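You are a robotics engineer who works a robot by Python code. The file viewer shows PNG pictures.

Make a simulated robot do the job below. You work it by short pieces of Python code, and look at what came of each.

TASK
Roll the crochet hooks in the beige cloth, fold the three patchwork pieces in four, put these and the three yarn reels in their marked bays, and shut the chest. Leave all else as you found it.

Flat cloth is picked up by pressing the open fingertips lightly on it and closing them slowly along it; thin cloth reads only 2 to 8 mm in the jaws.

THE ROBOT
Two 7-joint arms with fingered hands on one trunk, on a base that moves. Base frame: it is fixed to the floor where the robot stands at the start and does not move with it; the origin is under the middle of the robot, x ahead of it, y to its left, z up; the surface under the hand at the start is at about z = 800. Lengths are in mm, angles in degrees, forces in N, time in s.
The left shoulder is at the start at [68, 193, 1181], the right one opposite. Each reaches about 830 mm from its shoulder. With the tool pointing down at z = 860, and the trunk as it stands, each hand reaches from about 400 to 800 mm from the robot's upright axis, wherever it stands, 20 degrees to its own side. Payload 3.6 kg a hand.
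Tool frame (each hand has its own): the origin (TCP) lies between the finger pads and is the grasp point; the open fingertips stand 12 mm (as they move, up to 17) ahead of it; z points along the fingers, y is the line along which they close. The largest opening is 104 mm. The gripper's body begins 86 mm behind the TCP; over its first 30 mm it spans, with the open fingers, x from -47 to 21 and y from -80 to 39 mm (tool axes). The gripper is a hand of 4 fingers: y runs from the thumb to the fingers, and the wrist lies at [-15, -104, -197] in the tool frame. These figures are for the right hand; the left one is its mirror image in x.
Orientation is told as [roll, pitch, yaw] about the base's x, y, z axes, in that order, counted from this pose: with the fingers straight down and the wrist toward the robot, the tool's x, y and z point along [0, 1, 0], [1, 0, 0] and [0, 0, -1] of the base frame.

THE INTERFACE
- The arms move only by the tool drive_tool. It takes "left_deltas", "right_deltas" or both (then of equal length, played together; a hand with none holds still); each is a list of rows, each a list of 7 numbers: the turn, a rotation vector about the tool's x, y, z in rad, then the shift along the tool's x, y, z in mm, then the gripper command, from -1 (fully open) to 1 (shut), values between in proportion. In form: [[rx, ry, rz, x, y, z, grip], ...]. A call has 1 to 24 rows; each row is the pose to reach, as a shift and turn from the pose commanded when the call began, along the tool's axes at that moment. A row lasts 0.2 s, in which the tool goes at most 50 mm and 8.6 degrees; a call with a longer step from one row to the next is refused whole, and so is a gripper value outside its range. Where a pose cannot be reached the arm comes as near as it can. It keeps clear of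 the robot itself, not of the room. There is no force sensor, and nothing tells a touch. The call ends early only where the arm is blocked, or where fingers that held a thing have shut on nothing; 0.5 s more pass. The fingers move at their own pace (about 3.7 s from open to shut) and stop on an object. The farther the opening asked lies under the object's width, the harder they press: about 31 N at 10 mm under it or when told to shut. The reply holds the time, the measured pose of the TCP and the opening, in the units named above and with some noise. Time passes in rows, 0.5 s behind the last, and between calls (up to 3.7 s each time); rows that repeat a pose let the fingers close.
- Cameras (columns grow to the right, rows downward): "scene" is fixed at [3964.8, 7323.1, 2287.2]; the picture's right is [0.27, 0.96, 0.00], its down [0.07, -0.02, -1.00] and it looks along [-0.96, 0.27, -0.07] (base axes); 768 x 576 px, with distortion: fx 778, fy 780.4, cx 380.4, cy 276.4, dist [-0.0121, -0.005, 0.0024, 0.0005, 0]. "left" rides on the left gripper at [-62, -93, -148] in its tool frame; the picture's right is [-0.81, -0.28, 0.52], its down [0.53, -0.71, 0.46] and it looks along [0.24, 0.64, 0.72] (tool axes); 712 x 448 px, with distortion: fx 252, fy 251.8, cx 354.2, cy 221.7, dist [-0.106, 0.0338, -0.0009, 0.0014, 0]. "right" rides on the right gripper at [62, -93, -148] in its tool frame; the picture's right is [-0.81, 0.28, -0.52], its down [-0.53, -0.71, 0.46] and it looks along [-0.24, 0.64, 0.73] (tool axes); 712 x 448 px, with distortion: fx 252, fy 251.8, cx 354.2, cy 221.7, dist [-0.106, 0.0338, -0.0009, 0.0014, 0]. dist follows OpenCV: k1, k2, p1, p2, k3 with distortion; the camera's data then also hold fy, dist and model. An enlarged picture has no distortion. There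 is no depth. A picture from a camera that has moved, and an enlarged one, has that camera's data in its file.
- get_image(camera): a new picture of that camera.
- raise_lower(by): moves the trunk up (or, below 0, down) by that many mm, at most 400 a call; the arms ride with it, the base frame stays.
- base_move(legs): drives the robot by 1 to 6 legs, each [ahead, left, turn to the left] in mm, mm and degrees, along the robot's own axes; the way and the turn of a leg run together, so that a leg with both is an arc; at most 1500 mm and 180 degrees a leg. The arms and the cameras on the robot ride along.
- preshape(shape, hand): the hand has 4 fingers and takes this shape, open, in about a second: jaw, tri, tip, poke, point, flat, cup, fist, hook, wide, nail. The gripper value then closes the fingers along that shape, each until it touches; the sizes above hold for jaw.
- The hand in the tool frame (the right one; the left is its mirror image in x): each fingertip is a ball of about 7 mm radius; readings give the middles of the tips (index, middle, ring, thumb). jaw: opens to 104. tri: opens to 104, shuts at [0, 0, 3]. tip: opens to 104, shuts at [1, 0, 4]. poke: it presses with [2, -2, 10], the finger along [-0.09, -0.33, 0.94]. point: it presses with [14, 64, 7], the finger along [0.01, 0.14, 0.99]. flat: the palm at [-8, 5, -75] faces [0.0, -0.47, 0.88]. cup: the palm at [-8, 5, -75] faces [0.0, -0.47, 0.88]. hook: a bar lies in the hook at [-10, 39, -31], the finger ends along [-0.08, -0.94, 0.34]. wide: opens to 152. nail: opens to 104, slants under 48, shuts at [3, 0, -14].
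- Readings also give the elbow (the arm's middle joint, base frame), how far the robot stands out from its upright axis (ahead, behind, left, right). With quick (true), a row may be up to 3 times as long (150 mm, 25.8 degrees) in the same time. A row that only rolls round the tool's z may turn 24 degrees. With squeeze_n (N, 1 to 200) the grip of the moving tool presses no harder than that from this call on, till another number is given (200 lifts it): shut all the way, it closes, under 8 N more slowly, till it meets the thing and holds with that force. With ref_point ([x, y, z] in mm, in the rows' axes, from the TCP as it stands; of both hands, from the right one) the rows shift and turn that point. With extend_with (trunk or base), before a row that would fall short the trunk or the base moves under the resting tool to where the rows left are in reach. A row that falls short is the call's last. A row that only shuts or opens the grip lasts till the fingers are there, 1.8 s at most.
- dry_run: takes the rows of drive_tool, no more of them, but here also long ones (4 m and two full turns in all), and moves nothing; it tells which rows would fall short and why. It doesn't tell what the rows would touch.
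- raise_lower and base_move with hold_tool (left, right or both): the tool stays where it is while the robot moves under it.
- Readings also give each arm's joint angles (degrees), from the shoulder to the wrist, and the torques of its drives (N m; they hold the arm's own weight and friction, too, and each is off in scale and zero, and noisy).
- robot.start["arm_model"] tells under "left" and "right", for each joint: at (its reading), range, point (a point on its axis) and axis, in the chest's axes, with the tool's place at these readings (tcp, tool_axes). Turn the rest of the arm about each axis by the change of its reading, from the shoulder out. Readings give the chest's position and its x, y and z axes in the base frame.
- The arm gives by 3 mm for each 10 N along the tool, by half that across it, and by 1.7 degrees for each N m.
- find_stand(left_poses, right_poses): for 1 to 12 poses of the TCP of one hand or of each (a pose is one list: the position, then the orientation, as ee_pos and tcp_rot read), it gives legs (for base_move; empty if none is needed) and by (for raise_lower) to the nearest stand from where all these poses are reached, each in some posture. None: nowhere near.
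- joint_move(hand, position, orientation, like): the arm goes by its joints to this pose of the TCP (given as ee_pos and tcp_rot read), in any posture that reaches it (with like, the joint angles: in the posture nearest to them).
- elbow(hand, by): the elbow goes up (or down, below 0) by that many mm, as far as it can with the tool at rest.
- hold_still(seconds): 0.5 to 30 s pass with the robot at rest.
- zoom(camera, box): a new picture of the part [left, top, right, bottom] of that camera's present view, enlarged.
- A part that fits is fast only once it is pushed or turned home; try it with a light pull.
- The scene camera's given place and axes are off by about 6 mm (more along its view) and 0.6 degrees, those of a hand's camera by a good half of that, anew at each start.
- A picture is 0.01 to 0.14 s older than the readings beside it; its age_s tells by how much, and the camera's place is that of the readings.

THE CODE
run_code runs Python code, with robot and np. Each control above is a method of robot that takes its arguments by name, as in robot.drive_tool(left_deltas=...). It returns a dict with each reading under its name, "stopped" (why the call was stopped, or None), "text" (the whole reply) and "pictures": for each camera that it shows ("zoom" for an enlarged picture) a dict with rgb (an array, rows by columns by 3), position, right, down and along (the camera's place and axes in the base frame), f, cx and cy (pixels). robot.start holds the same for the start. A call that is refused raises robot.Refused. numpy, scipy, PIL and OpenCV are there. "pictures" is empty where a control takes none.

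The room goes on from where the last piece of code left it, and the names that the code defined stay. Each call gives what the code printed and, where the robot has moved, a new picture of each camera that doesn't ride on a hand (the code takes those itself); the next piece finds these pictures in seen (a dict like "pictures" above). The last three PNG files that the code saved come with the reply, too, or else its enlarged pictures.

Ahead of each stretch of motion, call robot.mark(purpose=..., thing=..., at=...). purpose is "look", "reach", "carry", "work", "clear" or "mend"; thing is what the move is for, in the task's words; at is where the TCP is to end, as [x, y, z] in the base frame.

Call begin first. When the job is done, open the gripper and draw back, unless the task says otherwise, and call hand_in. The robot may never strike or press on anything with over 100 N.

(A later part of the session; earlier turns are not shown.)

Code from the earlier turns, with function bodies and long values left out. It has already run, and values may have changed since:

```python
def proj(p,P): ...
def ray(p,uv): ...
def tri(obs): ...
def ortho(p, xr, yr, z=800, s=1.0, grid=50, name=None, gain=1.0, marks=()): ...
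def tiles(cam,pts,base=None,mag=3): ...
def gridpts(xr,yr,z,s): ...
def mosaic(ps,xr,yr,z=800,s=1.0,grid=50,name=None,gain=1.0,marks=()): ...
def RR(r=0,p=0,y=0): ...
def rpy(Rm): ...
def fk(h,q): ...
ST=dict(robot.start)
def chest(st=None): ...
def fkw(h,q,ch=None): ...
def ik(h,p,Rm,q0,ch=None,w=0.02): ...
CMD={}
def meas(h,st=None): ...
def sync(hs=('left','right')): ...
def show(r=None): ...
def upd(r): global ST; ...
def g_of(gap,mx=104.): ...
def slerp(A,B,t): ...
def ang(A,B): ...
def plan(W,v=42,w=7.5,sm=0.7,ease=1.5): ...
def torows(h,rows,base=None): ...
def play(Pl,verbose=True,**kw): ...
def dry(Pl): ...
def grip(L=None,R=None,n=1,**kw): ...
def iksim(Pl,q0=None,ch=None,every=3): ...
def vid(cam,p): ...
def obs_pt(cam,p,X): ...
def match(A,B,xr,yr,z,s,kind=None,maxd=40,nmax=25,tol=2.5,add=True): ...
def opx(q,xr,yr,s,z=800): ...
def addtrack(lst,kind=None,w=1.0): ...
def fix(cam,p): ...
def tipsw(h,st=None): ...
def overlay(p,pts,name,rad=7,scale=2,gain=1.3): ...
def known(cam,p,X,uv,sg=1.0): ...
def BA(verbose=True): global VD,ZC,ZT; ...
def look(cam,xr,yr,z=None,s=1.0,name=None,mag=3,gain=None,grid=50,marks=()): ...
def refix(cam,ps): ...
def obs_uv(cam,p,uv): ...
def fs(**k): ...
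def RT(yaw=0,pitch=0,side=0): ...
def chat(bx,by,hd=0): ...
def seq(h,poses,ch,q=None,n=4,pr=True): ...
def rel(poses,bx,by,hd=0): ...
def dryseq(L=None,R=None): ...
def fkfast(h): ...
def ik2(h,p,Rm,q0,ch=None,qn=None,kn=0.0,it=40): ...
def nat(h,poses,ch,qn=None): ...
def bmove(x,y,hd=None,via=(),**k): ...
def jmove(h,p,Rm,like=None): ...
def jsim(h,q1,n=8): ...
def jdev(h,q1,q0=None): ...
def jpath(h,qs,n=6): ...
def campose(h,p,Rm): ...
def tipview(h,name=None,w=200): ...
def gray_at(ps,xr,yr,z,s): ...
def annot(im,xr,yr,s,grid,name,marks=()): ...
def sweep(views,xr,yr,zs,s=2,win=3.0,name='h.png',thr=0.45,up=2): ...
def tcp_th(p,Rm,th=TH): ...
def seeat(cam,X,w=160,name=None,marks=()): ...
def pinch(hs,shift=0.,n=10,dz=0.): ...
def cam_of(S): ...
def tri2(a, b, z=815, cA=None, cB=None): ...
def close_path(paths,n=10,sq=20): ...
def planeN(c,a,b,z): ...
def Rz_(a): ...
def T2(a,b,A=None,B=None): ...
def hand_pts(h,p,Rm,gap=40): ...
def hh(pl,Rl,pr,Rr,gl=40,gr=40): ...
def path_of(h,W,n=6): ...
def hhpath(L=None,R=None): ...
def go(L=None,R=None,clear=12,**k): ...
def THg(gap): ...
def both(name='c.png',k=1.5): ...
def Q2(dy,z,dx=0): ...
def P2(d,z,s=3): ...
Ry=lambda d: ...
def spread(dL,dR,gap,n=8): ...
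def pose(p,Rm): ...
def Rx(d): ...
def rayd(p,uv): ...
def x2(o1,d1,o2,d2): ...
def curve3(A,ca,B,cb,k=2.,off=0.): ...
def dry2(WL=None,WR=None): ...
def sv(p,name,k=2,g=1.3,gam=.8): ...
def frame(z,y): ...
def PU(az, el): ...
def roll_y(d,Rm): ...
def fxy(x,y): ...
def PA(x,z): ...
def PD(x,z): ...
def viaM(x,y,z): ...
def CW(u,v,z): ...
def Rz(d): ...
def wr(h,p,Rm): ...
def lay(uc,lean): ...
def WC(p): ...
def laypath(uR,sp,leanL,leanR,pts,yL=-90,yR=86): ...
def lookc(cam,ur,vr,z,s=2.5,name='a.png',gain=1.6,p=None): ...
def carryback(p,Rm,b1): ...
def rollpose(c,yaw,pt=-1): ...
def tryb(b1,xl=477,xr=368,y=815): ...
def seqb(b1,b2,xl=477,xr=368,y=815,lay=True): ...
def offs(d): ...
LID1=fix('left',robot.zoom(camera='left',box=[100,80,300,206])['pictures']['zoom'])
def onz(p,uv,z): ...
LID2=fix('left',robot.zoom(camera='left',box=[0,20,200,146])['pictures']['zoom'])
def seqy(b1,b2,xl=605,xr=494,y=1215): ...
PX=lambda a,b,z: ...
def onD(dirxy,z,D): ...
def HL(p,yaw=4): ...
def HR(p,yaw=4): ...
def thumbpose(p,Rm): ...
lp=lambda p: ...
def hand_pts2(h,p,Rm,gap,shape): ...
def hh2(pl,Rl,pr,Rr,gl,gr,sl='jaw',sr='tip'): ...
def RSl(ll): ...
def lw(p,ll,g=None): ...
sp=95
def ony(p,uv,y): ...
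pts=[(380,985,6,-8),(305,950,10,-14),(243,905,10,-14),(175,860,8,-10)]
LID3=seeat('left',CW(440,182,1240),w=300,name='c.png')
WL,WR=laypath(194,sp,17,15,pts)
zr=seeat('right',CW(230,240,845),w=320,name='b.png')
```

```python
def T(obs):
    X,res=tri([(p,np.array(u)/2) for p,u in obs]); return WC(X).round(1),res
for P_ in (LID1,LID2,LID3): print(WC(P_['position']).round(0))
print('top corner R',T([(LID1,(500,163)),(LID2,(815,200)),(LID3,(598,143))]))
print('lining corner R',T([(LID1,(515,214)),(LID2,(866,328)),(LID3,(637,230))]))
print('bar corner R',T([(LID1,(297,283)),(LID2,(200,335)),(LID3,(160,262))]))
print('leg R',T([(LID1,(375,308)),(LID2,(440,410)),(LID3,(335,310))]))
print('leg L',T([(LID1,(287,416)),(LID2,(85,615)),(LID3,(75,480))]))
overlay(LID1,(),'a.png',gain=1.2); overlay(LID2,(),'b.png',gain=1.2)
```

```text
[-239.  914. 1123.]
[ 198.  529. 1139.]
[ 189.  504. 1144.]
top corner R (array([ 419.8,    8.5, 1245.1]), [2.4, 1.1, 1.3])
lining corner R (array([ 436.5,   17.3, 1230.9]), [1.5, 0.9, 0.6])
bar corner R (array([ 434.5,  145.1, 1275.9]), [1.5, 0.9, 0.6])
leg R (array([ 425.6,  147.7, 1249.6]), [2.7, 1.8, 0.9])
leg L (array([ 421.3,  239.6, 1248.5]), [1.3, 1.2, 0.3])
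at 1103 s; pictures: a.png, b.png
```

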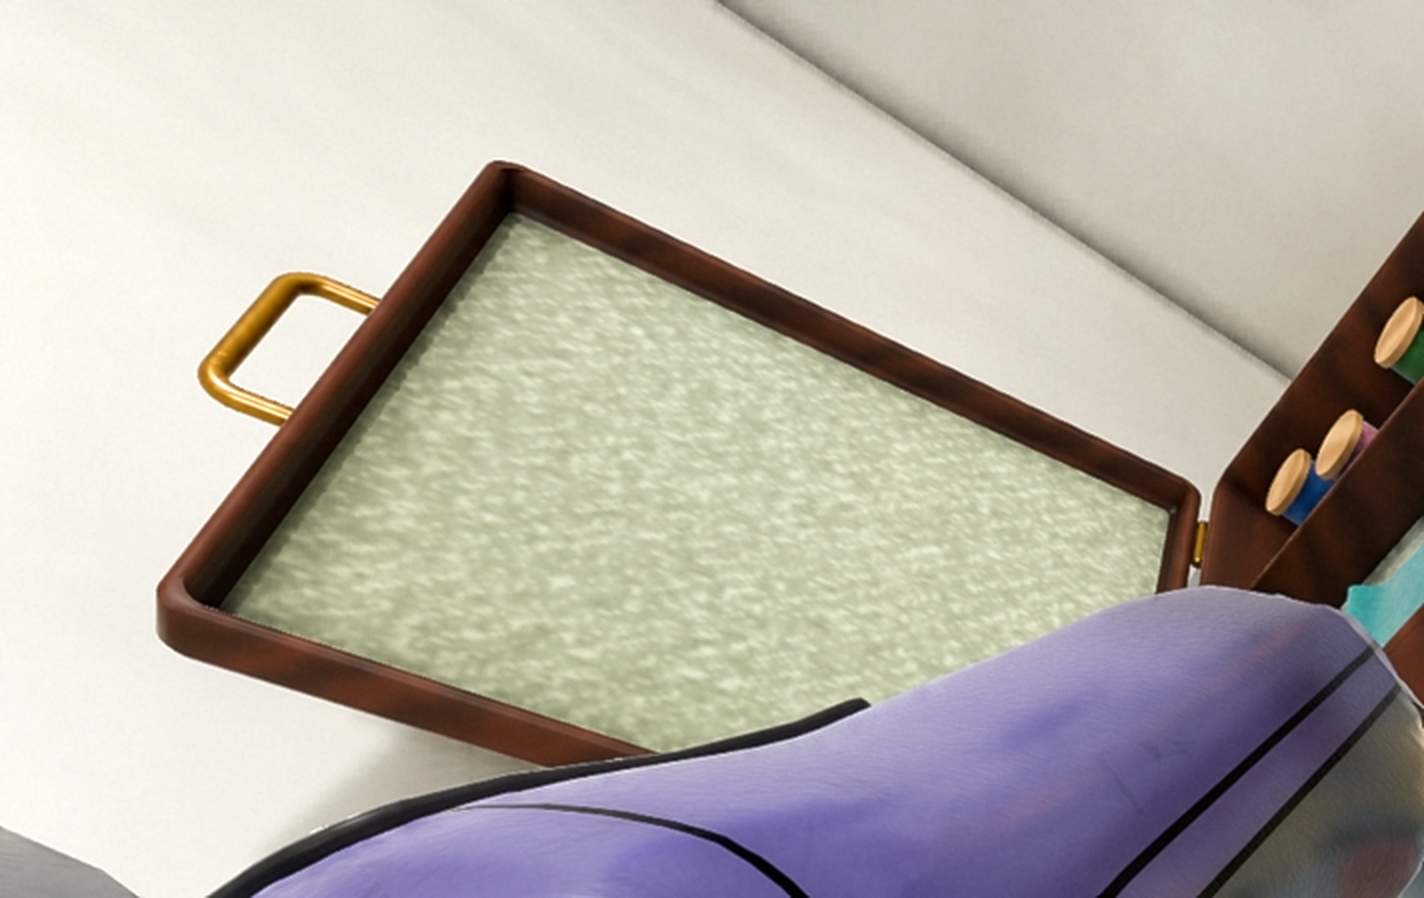

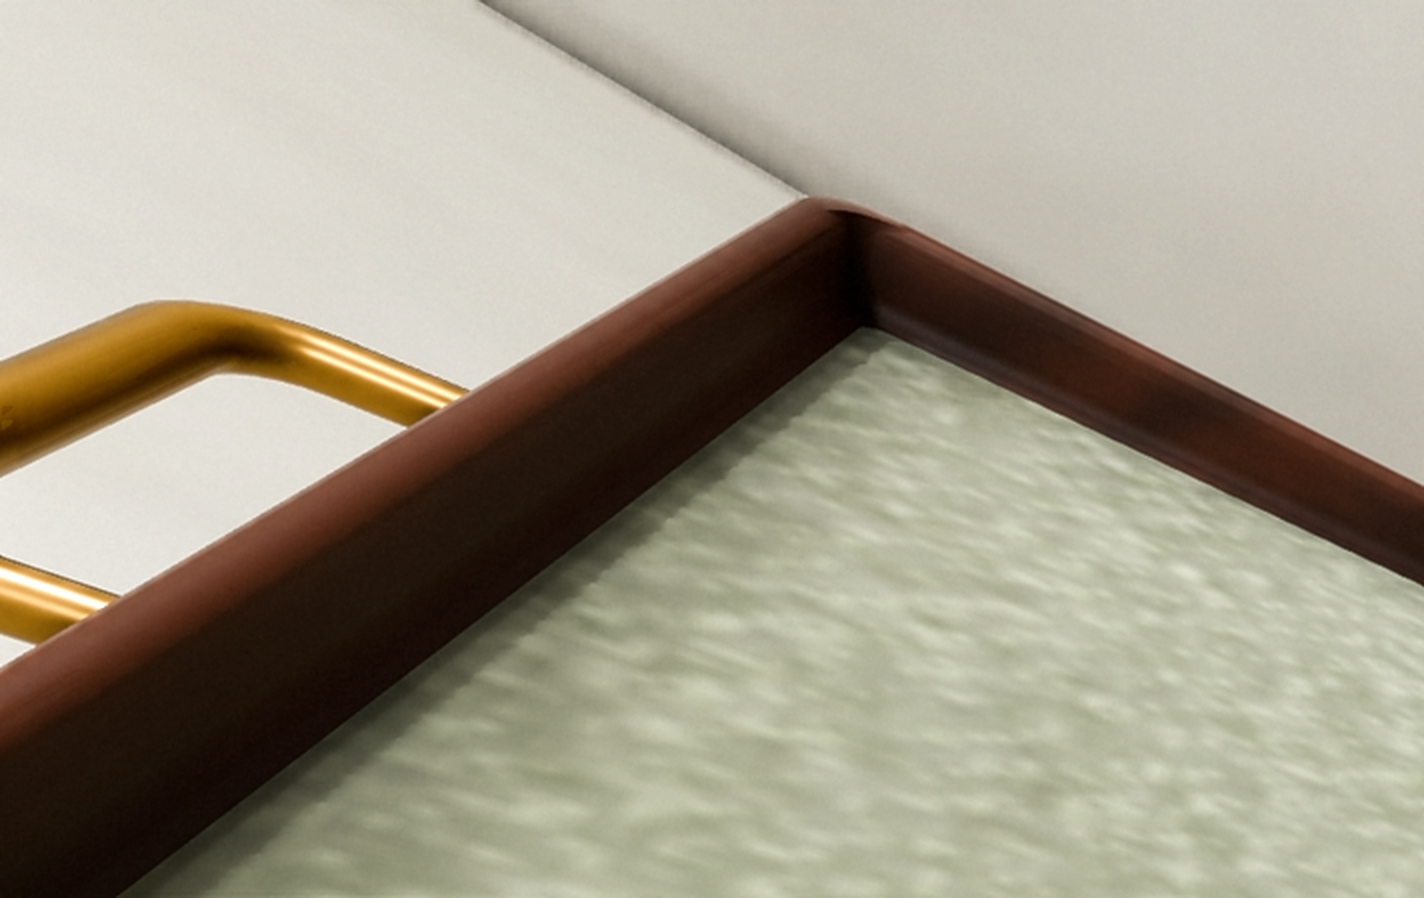

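```python
WL,WR=laypath(194,sp,17,15,[(172,853,8,-10)])
robot.mark(purpose='carry',thing='yellow patchwork piece',at=[float(x) for x in WR[-1][0]])
go(L=WL,R=WR,v=10)
U1=laypath(194,sp,17,15,[(165,864,8,-10),(164,900,6,-8)]); U2=laypath(160,125,16,16,[(195,985,0,-2)])
robot.mark(purpose='clear',thing='yellow patchwork piece',at=[float(x) for x in U2[1][0][0]])
grip(L=g_of(22),R=g_of(24))
show(); both('now.png',1.4)
PL=U1[0]+U2[0]; PRr=U1[1]+U2[1]
r=dryseq(L=[x[:2] for x in PL],R=[x[:2] for x in PRr])
zr=seeat('right',CW(230,200,850),w=260,name='b.png')
```

```text
hand clearance 17
NOTE ["left joints allow a turn about the tool's z of: [10.0, -80.0]", "right joints allow a turn about the tool's z of: [20.0, -90.0]"]
left rows 2 at [784.8 156.1 853.2] [17.2, 7.8, -97.4] err [-0.5  0.3  0.2] 0.2 gap 5.7 q [97, 5, -70, 41, 81, -58, -65]
right rows 2 at [691.  171.5 853.4] [-15.4, -10.7, 78.8] err [-0.7 -0.6  0.4] 0.2 gap 10.0 q [90, 33, -78, 80, 102, -42, -66]
NOTE ["left joints allow a turn about the tool's z of: [10.0, -80.0]", "right joints allow a turn about the tool's z of: [20.0, -90.0]"]
left rows 1 at [785.  156.1 853.6] [17.2, 7.8, -97.4] err [-0.3  0.3  0.6] 0.2 gap 24.3 q [97, 5, -70, 41, 81, -58, -65]
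right rows 1 at [690.9 171.7 853.5] [-15.4, -10.7, 78.8] err [-0.8 -0.4  0.5] 0.2 gap 23.0 q [90, 33, -78, 80, 102, -42, -66]
t 1105.3 stopped None base [133.3, 303.8, -11.6] chest [179.6, 294.0, 1194.7] bow 26.7
  left [785.0, 156.1, 853.6] [17.2, 7.8, -97.4] gap 24.3 jaw q [97.0, 5.3, -70.0, 40.7, 81.2, -57.5, -65.3] elb [528.0, 421.0, 1090.0]
  right [690.9, 171.7, 853.5] [-15.4, -10.7, 78.8] gap 23.0 tip q [90.4, 33.1, -77.9, 79.5, 102.4, -42.4, -65.6] elb [375.0, -92.0, 1069.0]
every row is in reach
at 1105 s; pictures: scene, now.png, b.png
```

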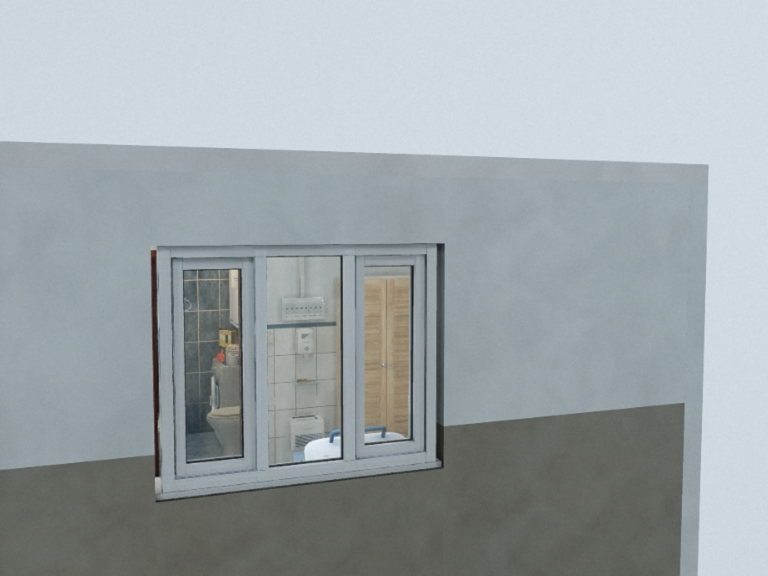

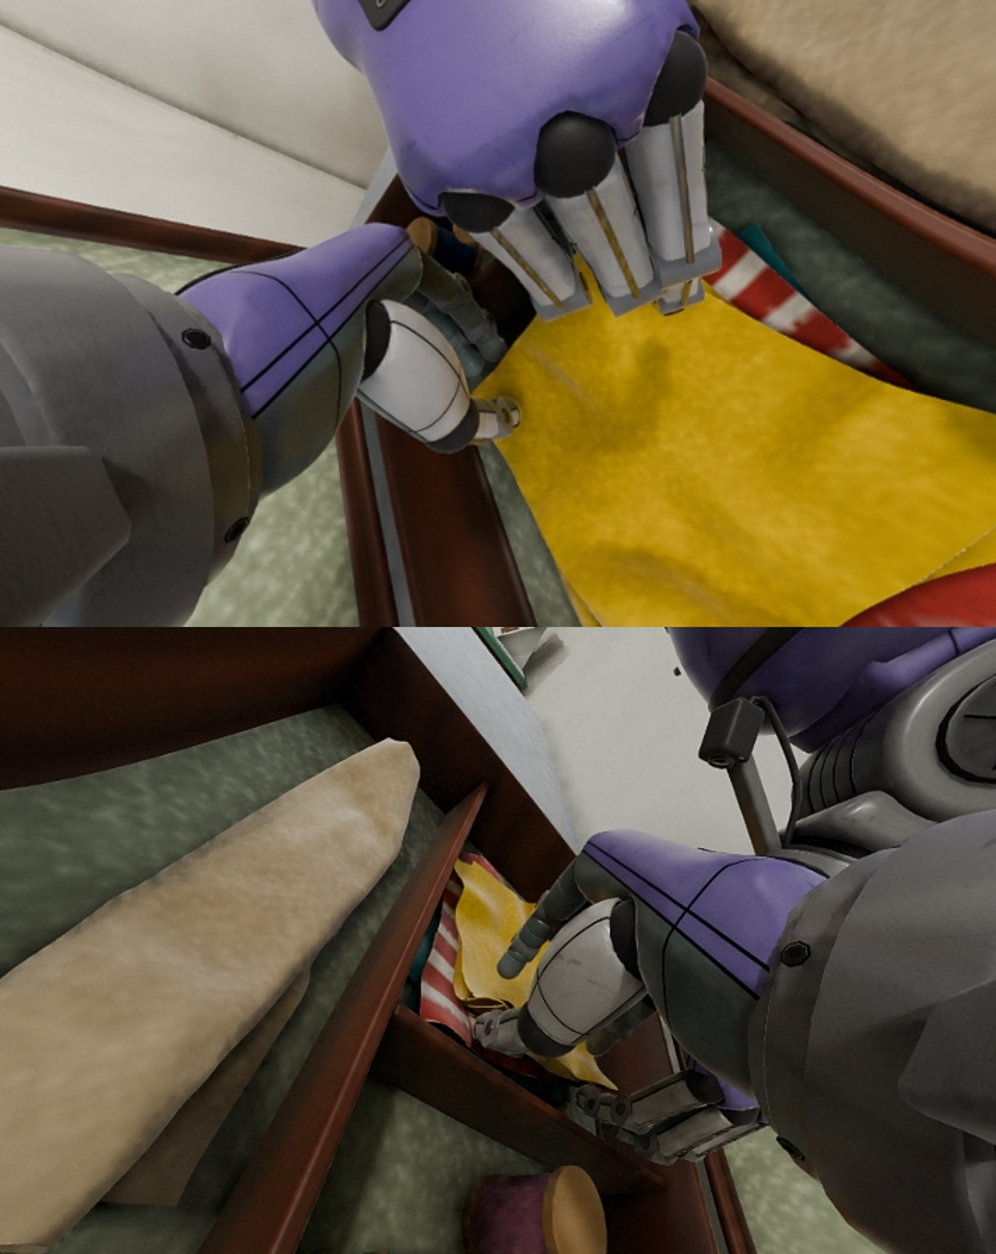

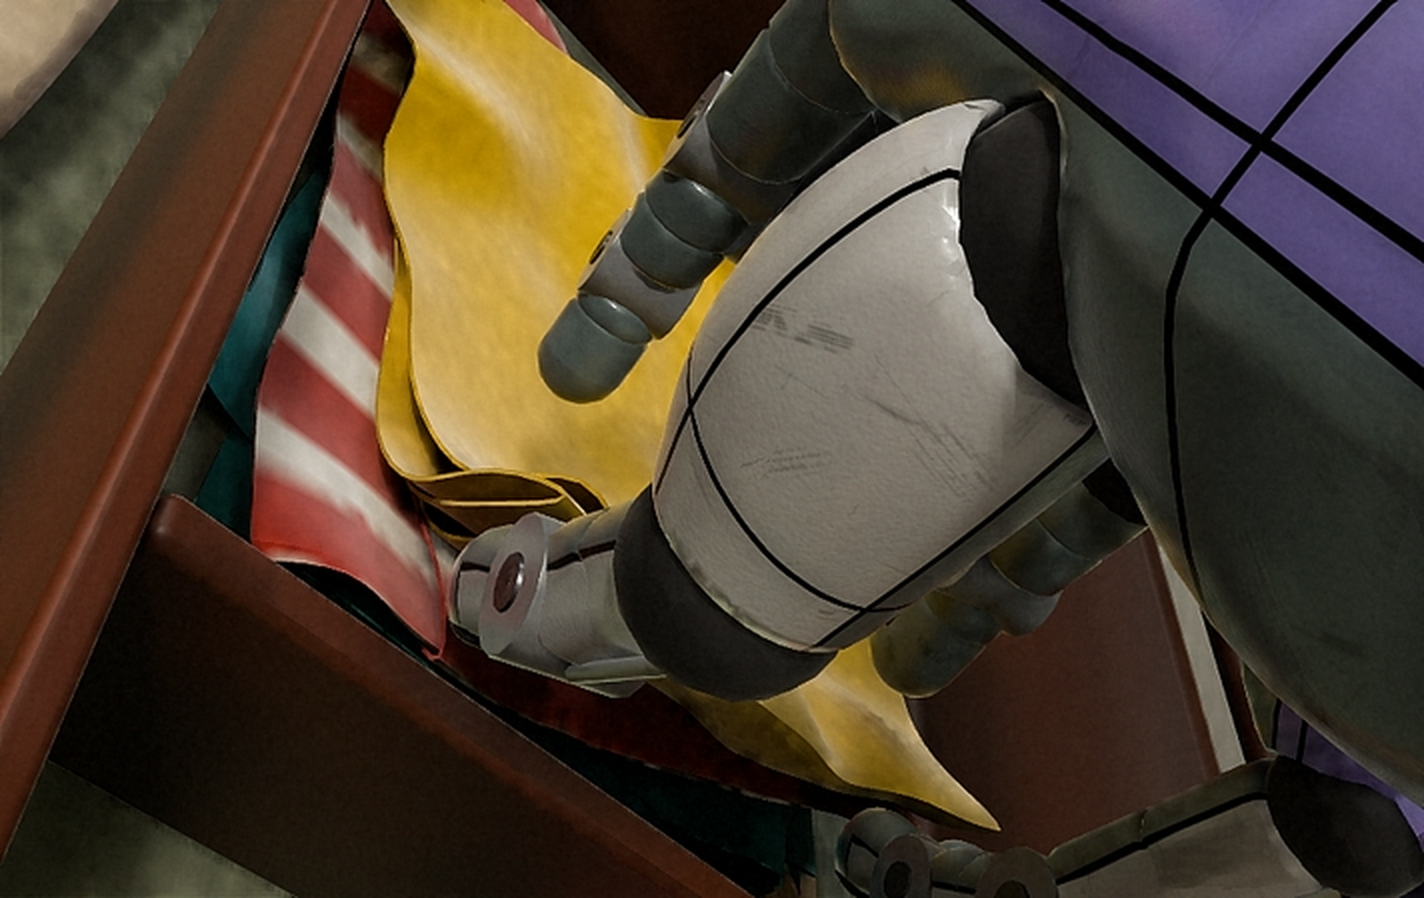

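```python
go(L=PL,R=PRr,v=24)
show(); both('now.png',1.4)
zl=seeat('left',CW(245,235,845),w=330,name='a.png'); zr=seeat('right',CW(245,235,845),w=300,name='b.png')
```

```text
hand clearance 16
NOTE ["left joints allow a turn about the tool's z of: [20.0, -80.0]", "right joints allow a turn about the tool's z of: [130.0, -120.0]"]
left rows 8 at [784.9 179.  985.3] [15.8, 0.2, -99.9] err [-0.4 -0.1  0.3] 0.3 gap 24.3 q [105, 15, -64, 54, 90, -68, -62]
right rows 8 at [661.4 200.7 984.9] [-16.0, -3.0, 76.8] err [-0.7  0.1 -0.1] 0.0 gap 22.7 q [110, 35, -83, 98, 91, -51, -33]
t 1107.5 stopped None base [133.3, 303.8, -11.6] chest [179.6, 294.1, 1195.3] bow 26.6
  left [784.9, 179.0, 985.3] [15.8, 0.2, -99.9] gap 24.3 jaw q [104.8, 15.0, -64.0, 53.7, 89.8, -68.4, -62.1] elb [545.0, 472.0, 1136.0]
  right [661.4, 200.7, 984.9] [-16.0, -3.0, 76.8] gap 22.7 tip q [109.6, 35.2, -83.0, 98.0, 91.0, -51.4, -33.2] elb [391.0, -106.0, 1157.0]
at 1107 s; pictures: scene, now.png, a.png, b.png
```

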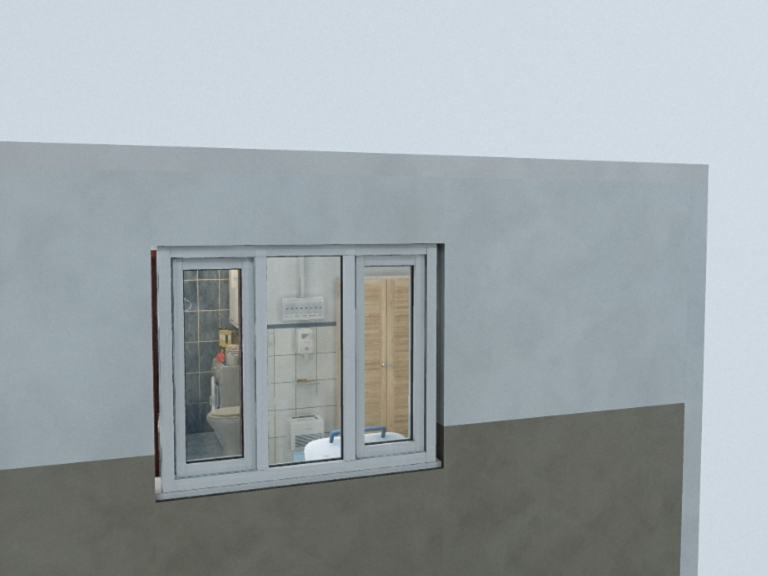

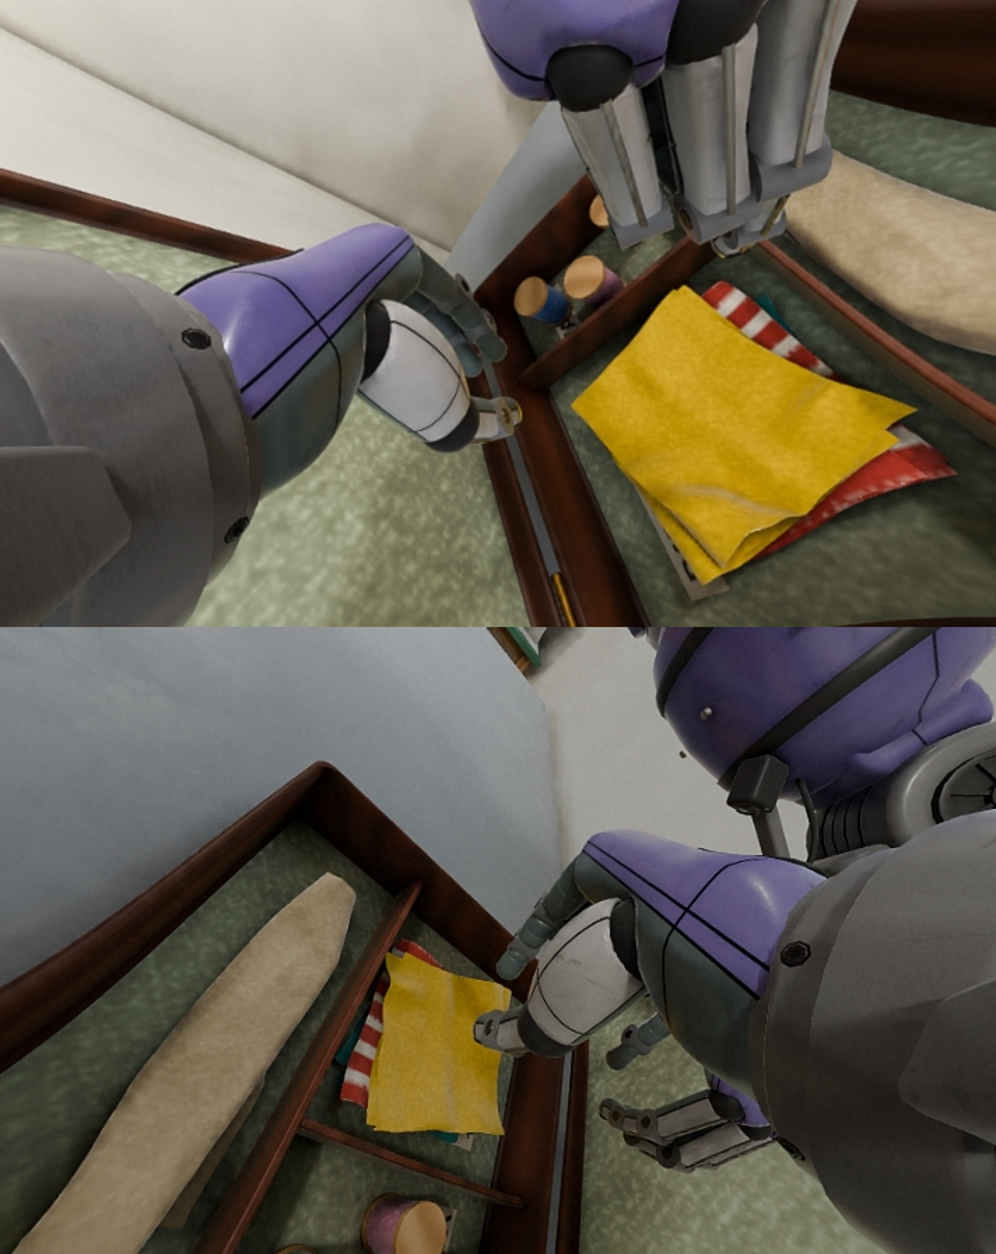

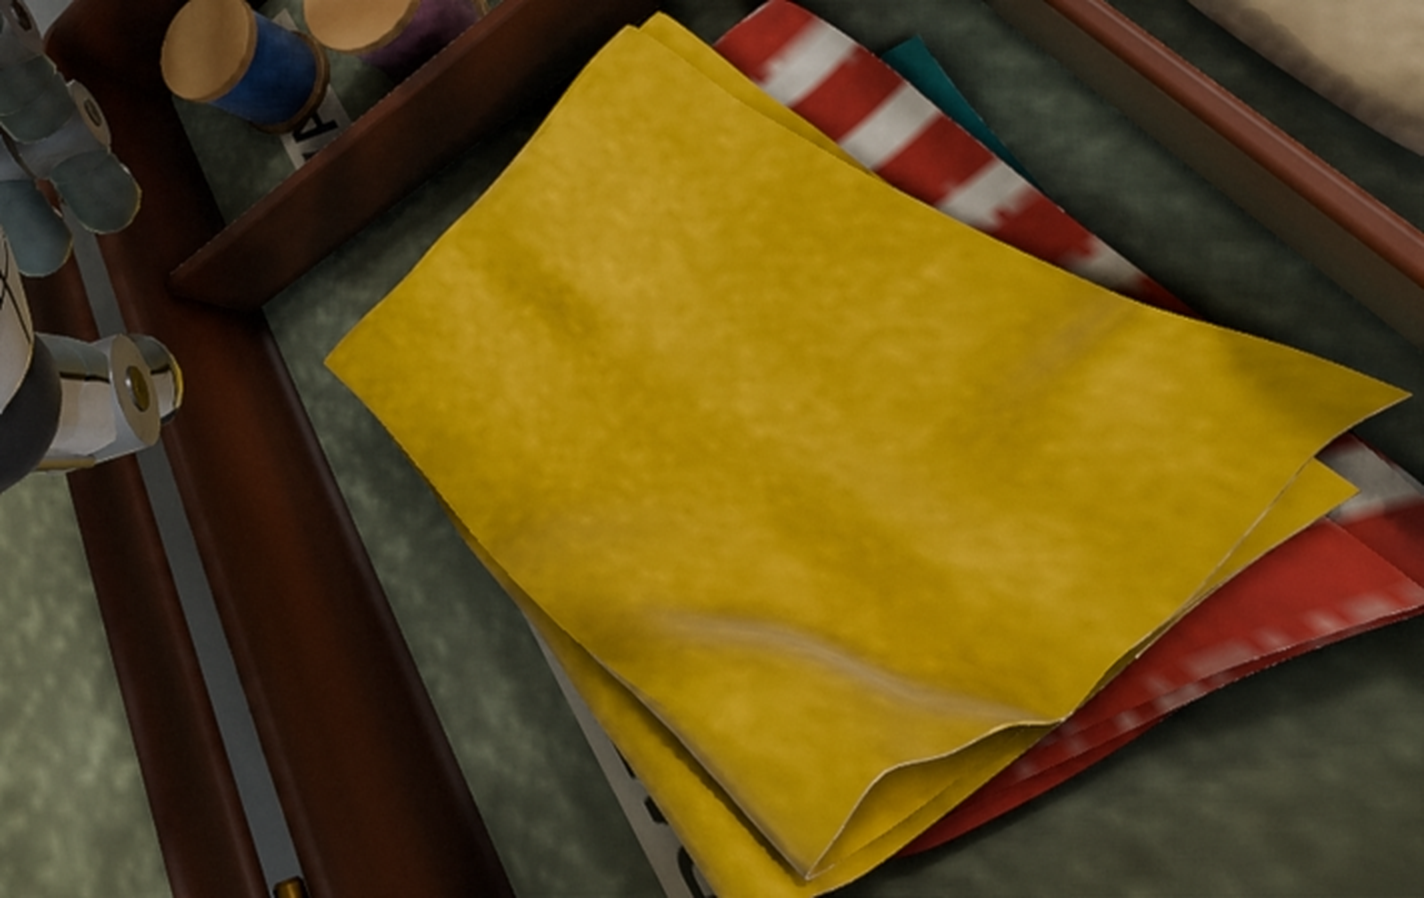

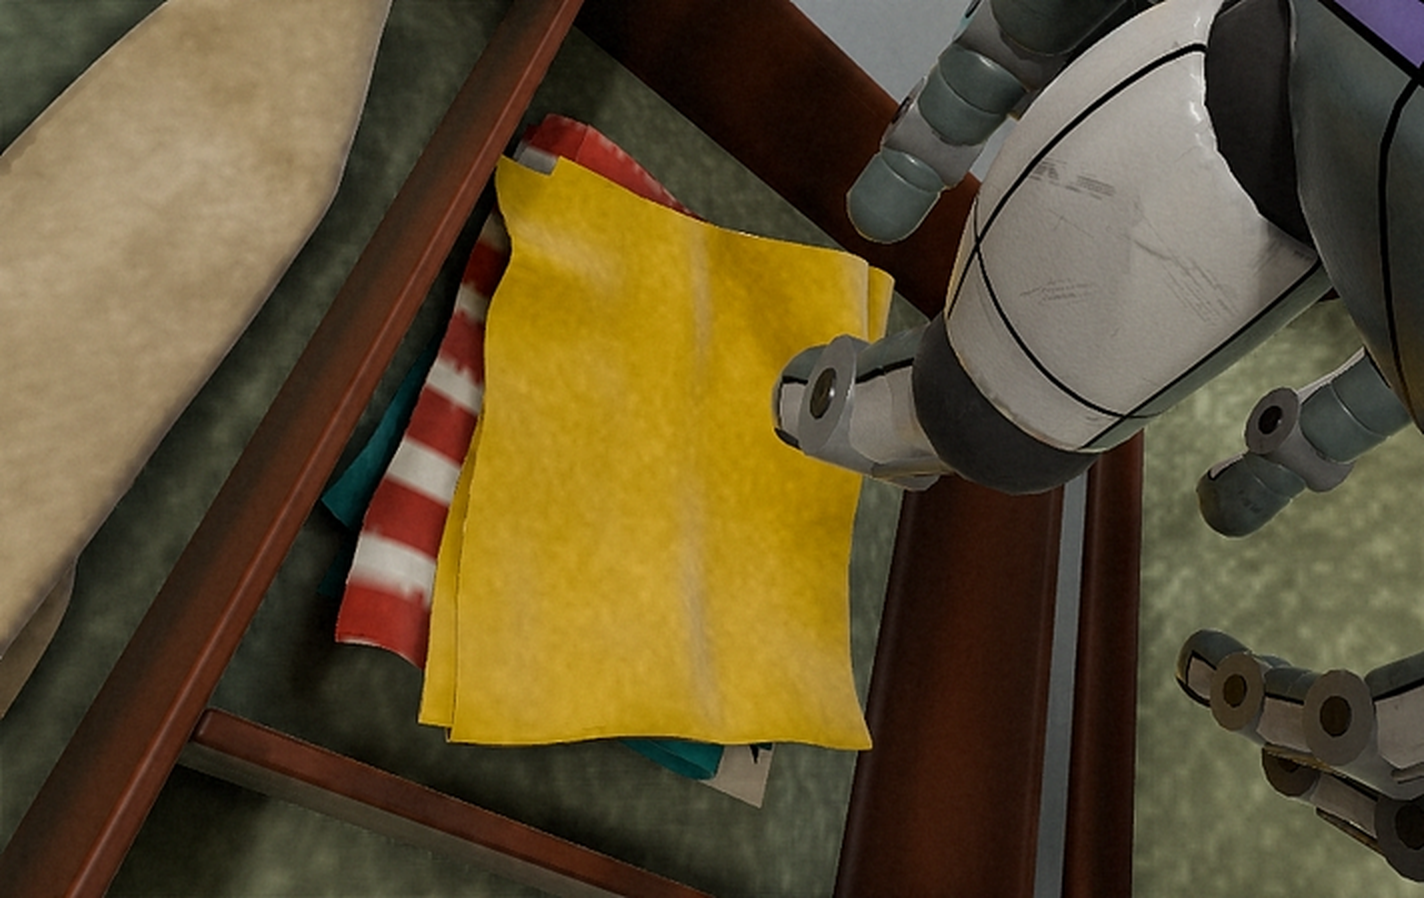

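```python
for n_,a,b in (('far fold',(325,362),(871,748)),('near outer',(630,27),(452,741)),('near inner',(658,13),(420,722)),('tail near top',(1411,396),(498,157)),('tail near 2',(1357,490),(560,157)),('tail far top',(808,878),(866,262)),('striped',(775,0),(337,640)),('teal',(918,35),(323,500))):
    print(n_,T([(zl,a),(zr,b)]))
HL=seeat('left',CW(378,300,874),w=150,name='a.png')
HR=seeat('right',CW(378,300,874),w=200,name='b.png')
lookc('right',(-20,400),(-20,390),850,s=2.2,name='c.png')
```

```text
far fold (array([322.4, 171.2, 849.2]), [1.4, 1.4])
near outer (array([198.6, 136.6, 836.1]), [1.9, 1.9])
near inner (array([190.7, 137.7, 834.3]), [1.4, 1.4])
tail near top (array([146.7, 276.5, 828.1]), [2.0, 2.0])
tail near 2 (array([162.5, 285.8, 832.9]), [1.4, 1.4])
tail far top (array([271.3, 309.2, 857.5]), [1.0, 1.0])
striped (array([168.6, 148.6, 822.5]), [1.9, 1.9])
teal (array([152.3, 175.3, 817.1]), [1.7, 1.7])
at 1107 s; pictures: a.png, b.png, c.png
```

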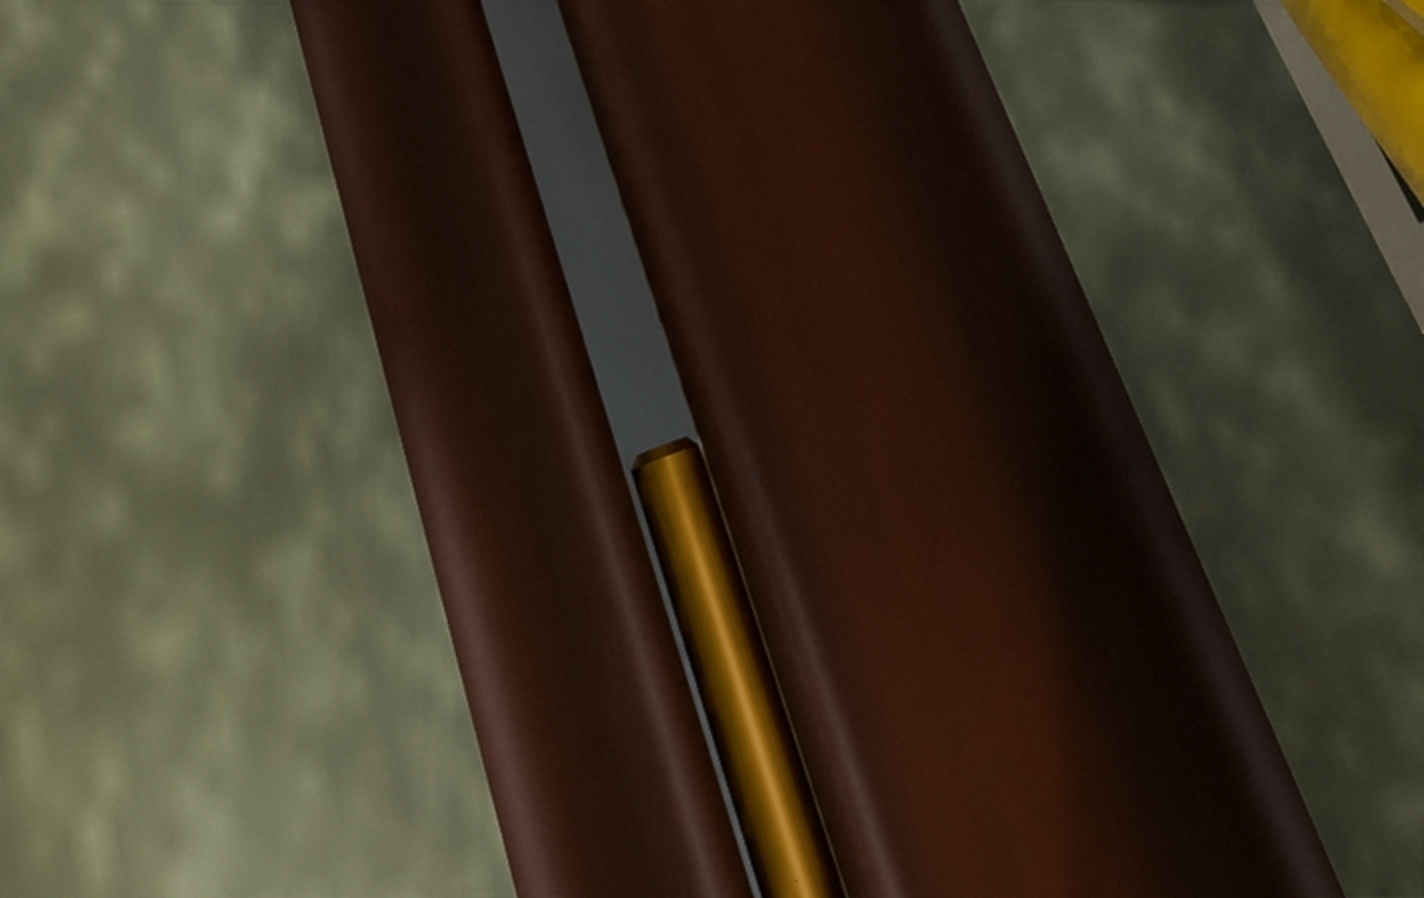

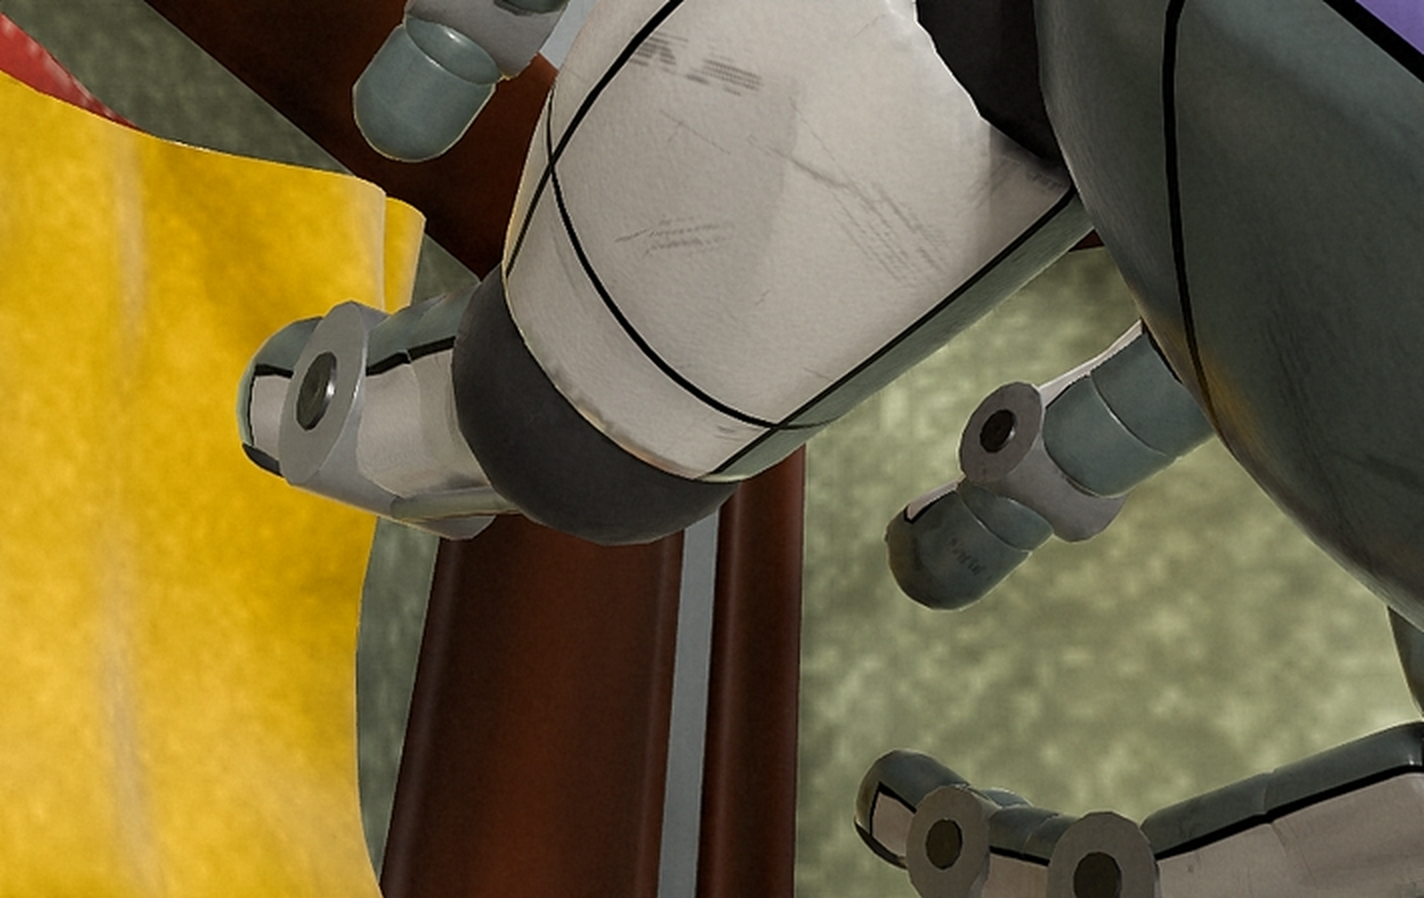

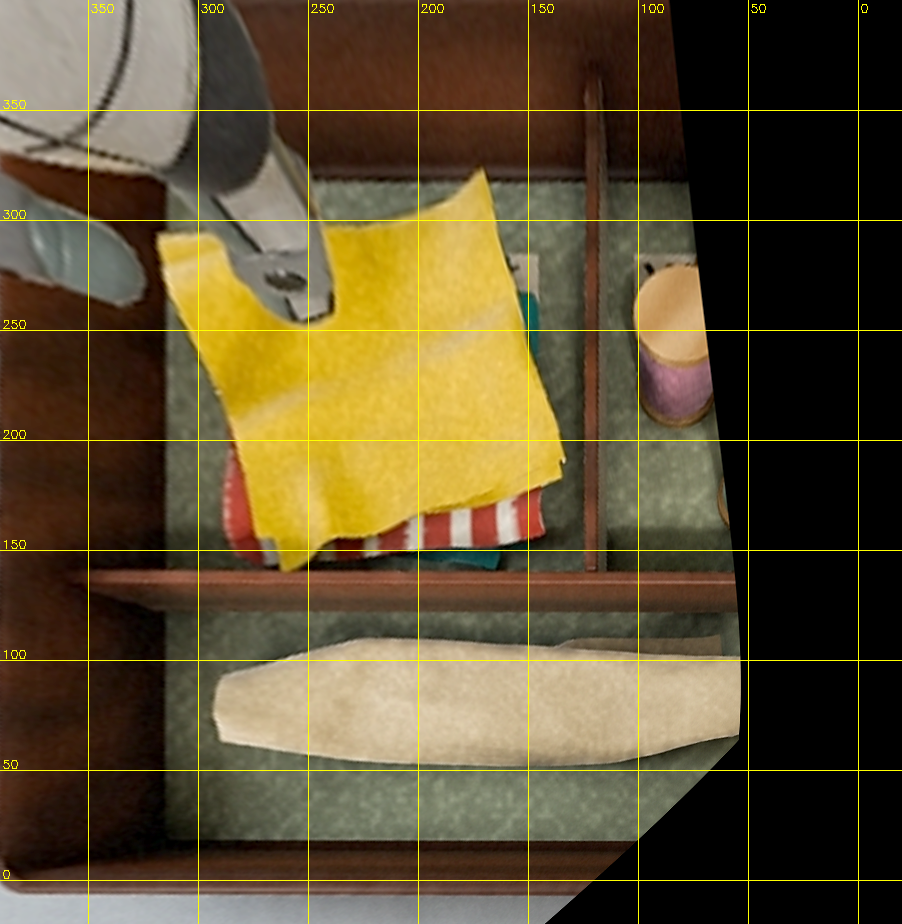

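```python
def uzline(p,uv):
    o,d=rayd(p,np.array(uv)/2); a=WC(o); b=WC(o+100*d); return a[[0,2]],(b-a)[[0,2]]
def isect(l1,l2):
    t=np.linalg.solve(np.c_[l1[1],-l2[1]],l2[0]-l1[0]); return (l1[0]+t[0]*l1[1]).round(1)
for a in ((665,455),(803,897)):
    for b in ((700,530),(678,897)):
        print(isect(uzline(HL,a),uzline(HR,b)))
print(T([(HL,(665,452)),(LID1,(1200,545))]), [WC(onz(HL,np.array(u)/2,874)).round(1) for u in ((665,455),(803,897))])
o,d=rayd(LID1,np.array((1200,545))/2); 
for v_ in (40,60,80): 
    a=WC(o); b=WC(o+100*d)-a; print((a+b*(v_-a[1])/b[1]).round(1))
print(WC(np.r_[ST['robot x, y, heading'][:2],0]))
print({k:v for k,v in ST.items() if 'stand' in k or 'out' in k})
for h in ('left','right'):
    print([ (j['range']) for j in robot.start['arm_model'][h]['joints']] if 'joints' in robot.start['arm_model'][h] else robot.start['arm_model'][h])
```

```text
[367.6 883.9]
[366.4 885.4]
[368.4 883.3]
[367.1 884.9]
(array([259.9, 271.5, 957. ]), [39.2, 39.2]) [array([375.7, 282.7, 874. ]), array([376. , 317.9, 874. ])]
[387.5  40.  871.2]
[373.1  60.  877. ]
[358.8  80.  882.8]
[-378.7140325   205.75182038    0.        ]
{"left joints allow a turn about the tool's z of": [20.0, -80.0], "right joints allow a turn about the tool's z of": [130.0, -120.0], 'stands out': [700.0, 260.0, 330.0, 420.0]}
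{'at': [18.21, 114.36, 38.59, 104.47, 104.07, -76.62, 29.39], 'range': [[-66.0, 170.0], [-23.0, 147.0], [-147.0, 147.0], [2.0, 144.0], [-164.0, 164.0], [-115.0, 115.0], [-172.0, 172.0]], 'point': [[20.0, 124.6, 0.0], [20.0, 192.6, 0.0], [7.9, 277.9, 36.7], [-3.8, 469.3, 145.1], [50.1, 449.2, 222.8], [163.5, 355.9, 352.3], [213.0, 355.9, 328.3]], 'axis': [[0.0, -1.0, 0.0], [0.9499, 0.0, 0.3126], [0.1289, -0.911, -0.3918], [0.8151, 0.3224, -0.4814], [-0.5791, 0.4767, -0.6613], [-0.2139, -0.8716, -0.441], [-0.8993, -0.0005, 0.4373]], 'slides': [False, False, False, False, False, False, False], 'tcp': [346.3, 341.0, 224.2], 'tool_axes': [[-0.0008, 1.0, -0.0005], [0.8904, 0.0009, 0.4551], [0.4551, -0.0001, -0.8904]]}
{'at': [156.67, 35.75, -72.39, 123.57, -77.41, 104.58, -90.23], 'range': [[-66.0, 170.0], [-23.0, 147.0], [-147.0, 147.0], [2.0, 144.0], [-164.0, 164.0], [-115.0, 115.0], [-172.0, 172.0]], 'point': [[20.0, -124.6, 0.0], [20.0, -192.6, 0.0], [50.1, -247.3, 69.7], [118.6, -352.3, 250.9], [104.7, -264.9, 289.7], [60.5, -75.4, 312.0], [110.0, -75.4, 288.0]], 'axis': [[0.0, -1.0, 0.0], [0.9183, 0.0, -0.3959], [0.3213, -0.5843, 0.7452], [-0.9452, -0.2455, 0.2151], [-0.2254, 0.9676, 0.1139], [-0.4365, 0.0042, -0.8997], [0.8997, 0.0009, -0.4365]], 'slides': [False, False, False, False, False, False, False], 'tcp': [243.4, -60.2, 184.1], 'tool_axes': [[-0.0007, 1.0, 0.0006], [0.89, 0.0004, 0.4559], [0.4559, 0.0009, -0.89]]}
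at 1107 s; pictures: none, as the robot has not moved
```

```python
HU,HZ,RB_=373.5,877.,404.6
def bar(a,v=182,r=None):
    r=RB_ if r is None else r
    return CW(HU-r*np.cos(np.radians(a)),v,HZ+r*np.sin(np.radians(a)))
def lidpose(h,a,phi,deep=0,side=0,yaw=0):
    Rm=Rz(-9.9+yaw)@RT(0,phi-90,side)
    v=182+(8 if h=='right' else -8)
    return bar(a,v)+deep*Rm[:,2],Rm
A_=[98.7,85,70,55,40,25,12,2]
for h in ('left','right'):
  for p0,p1 in ((60,40),(50,50),(45,35)):
    W=[lidpose(h,a,p1+(p0-p1)*(a-2)/96.7) for a in A_]
    f=robot.find_stand(**{h+'_poses':[[*map(float,p),*map(float,rpy(Rm))] for p,Rm in W]})
    print(h,p0,p1,{k:f.get(k) for k in ('legs','by')}, f['text'][:200].replace('\n',' | '))
    r=dryseq(**{'L' if h=='left' else 'R':W})
```

```text
left 60 40 {'legs': [[0.0, -375.0, 0.0], [0.0, 0.0, -30.0]], 'by': 0.0} legs: [[0.0, -375.0, 0.0], [0.0, 0.0, -30.0]] | by: 0.0
left hand would fall short: row 1, 7, 8 (row 1: the arm is stretched; short by 36.0 mm and 9.0 degrees; another posture of the arm reaches the last pose; with extend_with the robot looks for a place from which the rows are in reach)
left 50 50 {'legs': [[0.0, 150.0, 0.0], [0.0, 0.0, -30.0]], 'by': 0.0} legs: [[0.0, 150.0, 0.0], [0.0, 0.0, -30.0]] | by: 0.0
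left hand would fall short: row 7, 8 (row 7: the arm would meet the robot's body; short by 31.0 mm and 0.0 degrees; another posture of the arm reaches the last pose; with extend_with the robot looks for a place from which the rows are in reach)
left 45 35 {'legs': [[0.0, 75.0, 0.0], [0.0, 0.0, -15.0]], 'by': 0.0} legs: [[0.0, 75.0, 0.0], [0.0, 0.0, -15.0]] | by: 0.0
every row is in reach
right 60 40 {'legs': [[75.0, -150.0, 0.0], [0.0, 0.0, 30.0]], 'by': 0.0} legs: [[75.0, -150.0, 0.0], [0.0, 0.0, 30.0]] | by: 0.0
right hand would fall short: row 1, 6, 7, 8 (row 1: the arm is stretched; short by 25.0 mm and 5.0 degrees; the last pose is in reach with the trunk moved by -50.0 mm; with extend_with the robot looks for a place from which the rows are in reach)
right 50 50 {'legs': [[75.0, -150.0, 0.0], [0.0, 0.0, 30.0]], 'by': 0.0} legs: [[75.0, -150.0, 0.0], [0.0, 0.0, 30.0]] | by: 0.0
right hand would fall short: row 6, 7, 8 (row 6: joint 4, 6 at its end (1 is at the shoulder); short by 103.0 mm and 0.0 degrees; another posture of the arm reaches the last pose; with extend_with the robot looks for a place from which the rows are in reach)
right 45 35 {'legs': [[75.0, -150.0, 0.0], [0.0, 0.0, 30.0]], 'by': 0.0} legs: [[75.0, -150.0, 0.0], [0.0, 0.0, 30.0]] | by: 0.0
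right hand would fall short: row 5, 6, 7, 8 (row 5: joint 4, 6 at its end (1 is at the shoulder); short by 20.0 mm and 0.0 degrees; the last pose is in reach with the trunk moved by -100.0 mm; with extend_with the robot looks for a place from which the rows are in reach)
at 1107 s; pictures: scene
```

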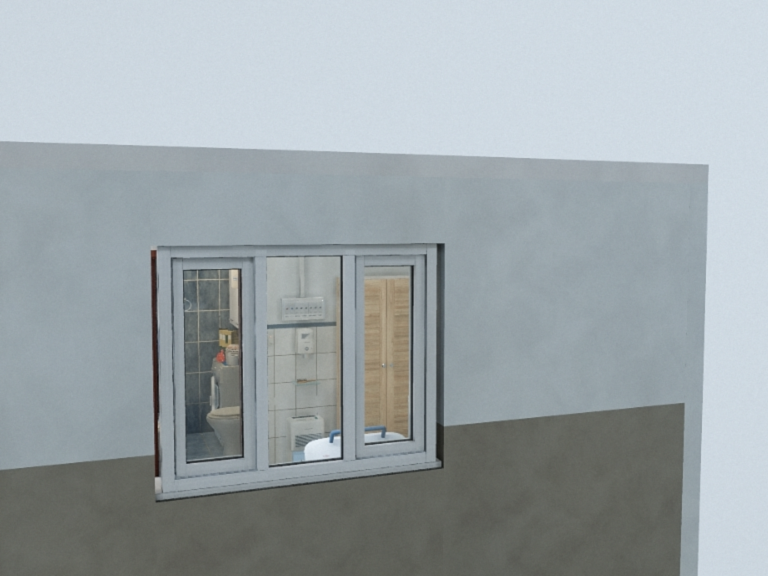

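```python
def xyline(p,uv):
    o,d=rayd(p,np.array(uv)/2); return o[:2],d[:2]
print('room corner',isect(xyline(LID1,(1000,188)),xyline(LID3,(650,125))))
def phi_of(a): return 35+(50-35)*max(0,(a-10))/88.7
pg,Rg=lidpose('left',98.7,50,deep=0)
preL=pg-55*Rg[:,2]+3*Rg[:,1]
R0=CMD['left'][1]
PL=[(CW(290,195,1070),slerp(R0,Rg,.15),None),(CW(310,188,1190),slerp(R0,Rg,.55),g_of(30)),(CW(350,178,1290),slerp(R0,Rg,.9),None),(preL,Rg,None)]
Rpark=Rz(-9.9)@RT(55,-28)
R1=CMD['right'][1]
PRr=[(CW(125,90,1000),slerp(R1,Rpark,.3),None),(CW(90,-20,1005),slerp(R1,Rpark,.7),0.),(CW(70,-75,1000),slerp(R1,Rpark,.93),-1.),(CW(60,-90,1000),Rpark,-1.)]
Pl=go(L=PL,R=PRr,v=40,test=True)
print(hhpath(PL,PRr))
arc=[lidpose('left',a,phi_of(a)) for a in (98.7,90,80,70,60,50,40,30,20,12,6,2)]
Ls=[x[:2] for x in PL]+arc; Rs=[x[:2] for x in PRr]+[PRr[-1][:2]]*len(arc)
r=dryseq(L=Ls,R=Rs)
r=dryseq(L=Ls+[(arc[-1][0]-25*arc[-1][1][:,2],arc[-1][1])],R=Rs+[Rs[-1]])
print(r.keys())
```

```text
room corner [ 1152.8 -1168.3]
hand clearance 56
rows 16
every row is in reach
left fingertips at the last pose, as now bent (base frame): [[912.0, 129.0, 1330.0], [914.0, 146.0, 1330.0], [915.0, 162.0, 1333.0], [883.0, 140.0, 1307.0]]
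right fingertips at the last pose, as now bent (base frame): [[527.0, -50.0, 1006.0], [502.0, -87.0, 1040.0], [509.0, -103.0, 1046.0], [502.0, -75.0, 988.0]]
[56, 67, 78, 90, 104, 120, 144, 168, 193, 219, 237, 252, 260, 269, 279, 290, 303, 316, 323, 329, 336, 344, 351, 359]
every row is in reach
every row is in reach
dict_keys(['stopped', 'text', 'every row is in reach', 'left fingertips at the last pose, as now bent (base frame)', 'right fingertips at the last pose, as now bent (base frame)', 'pictures'])
at 1107 s; pictures: scene
```

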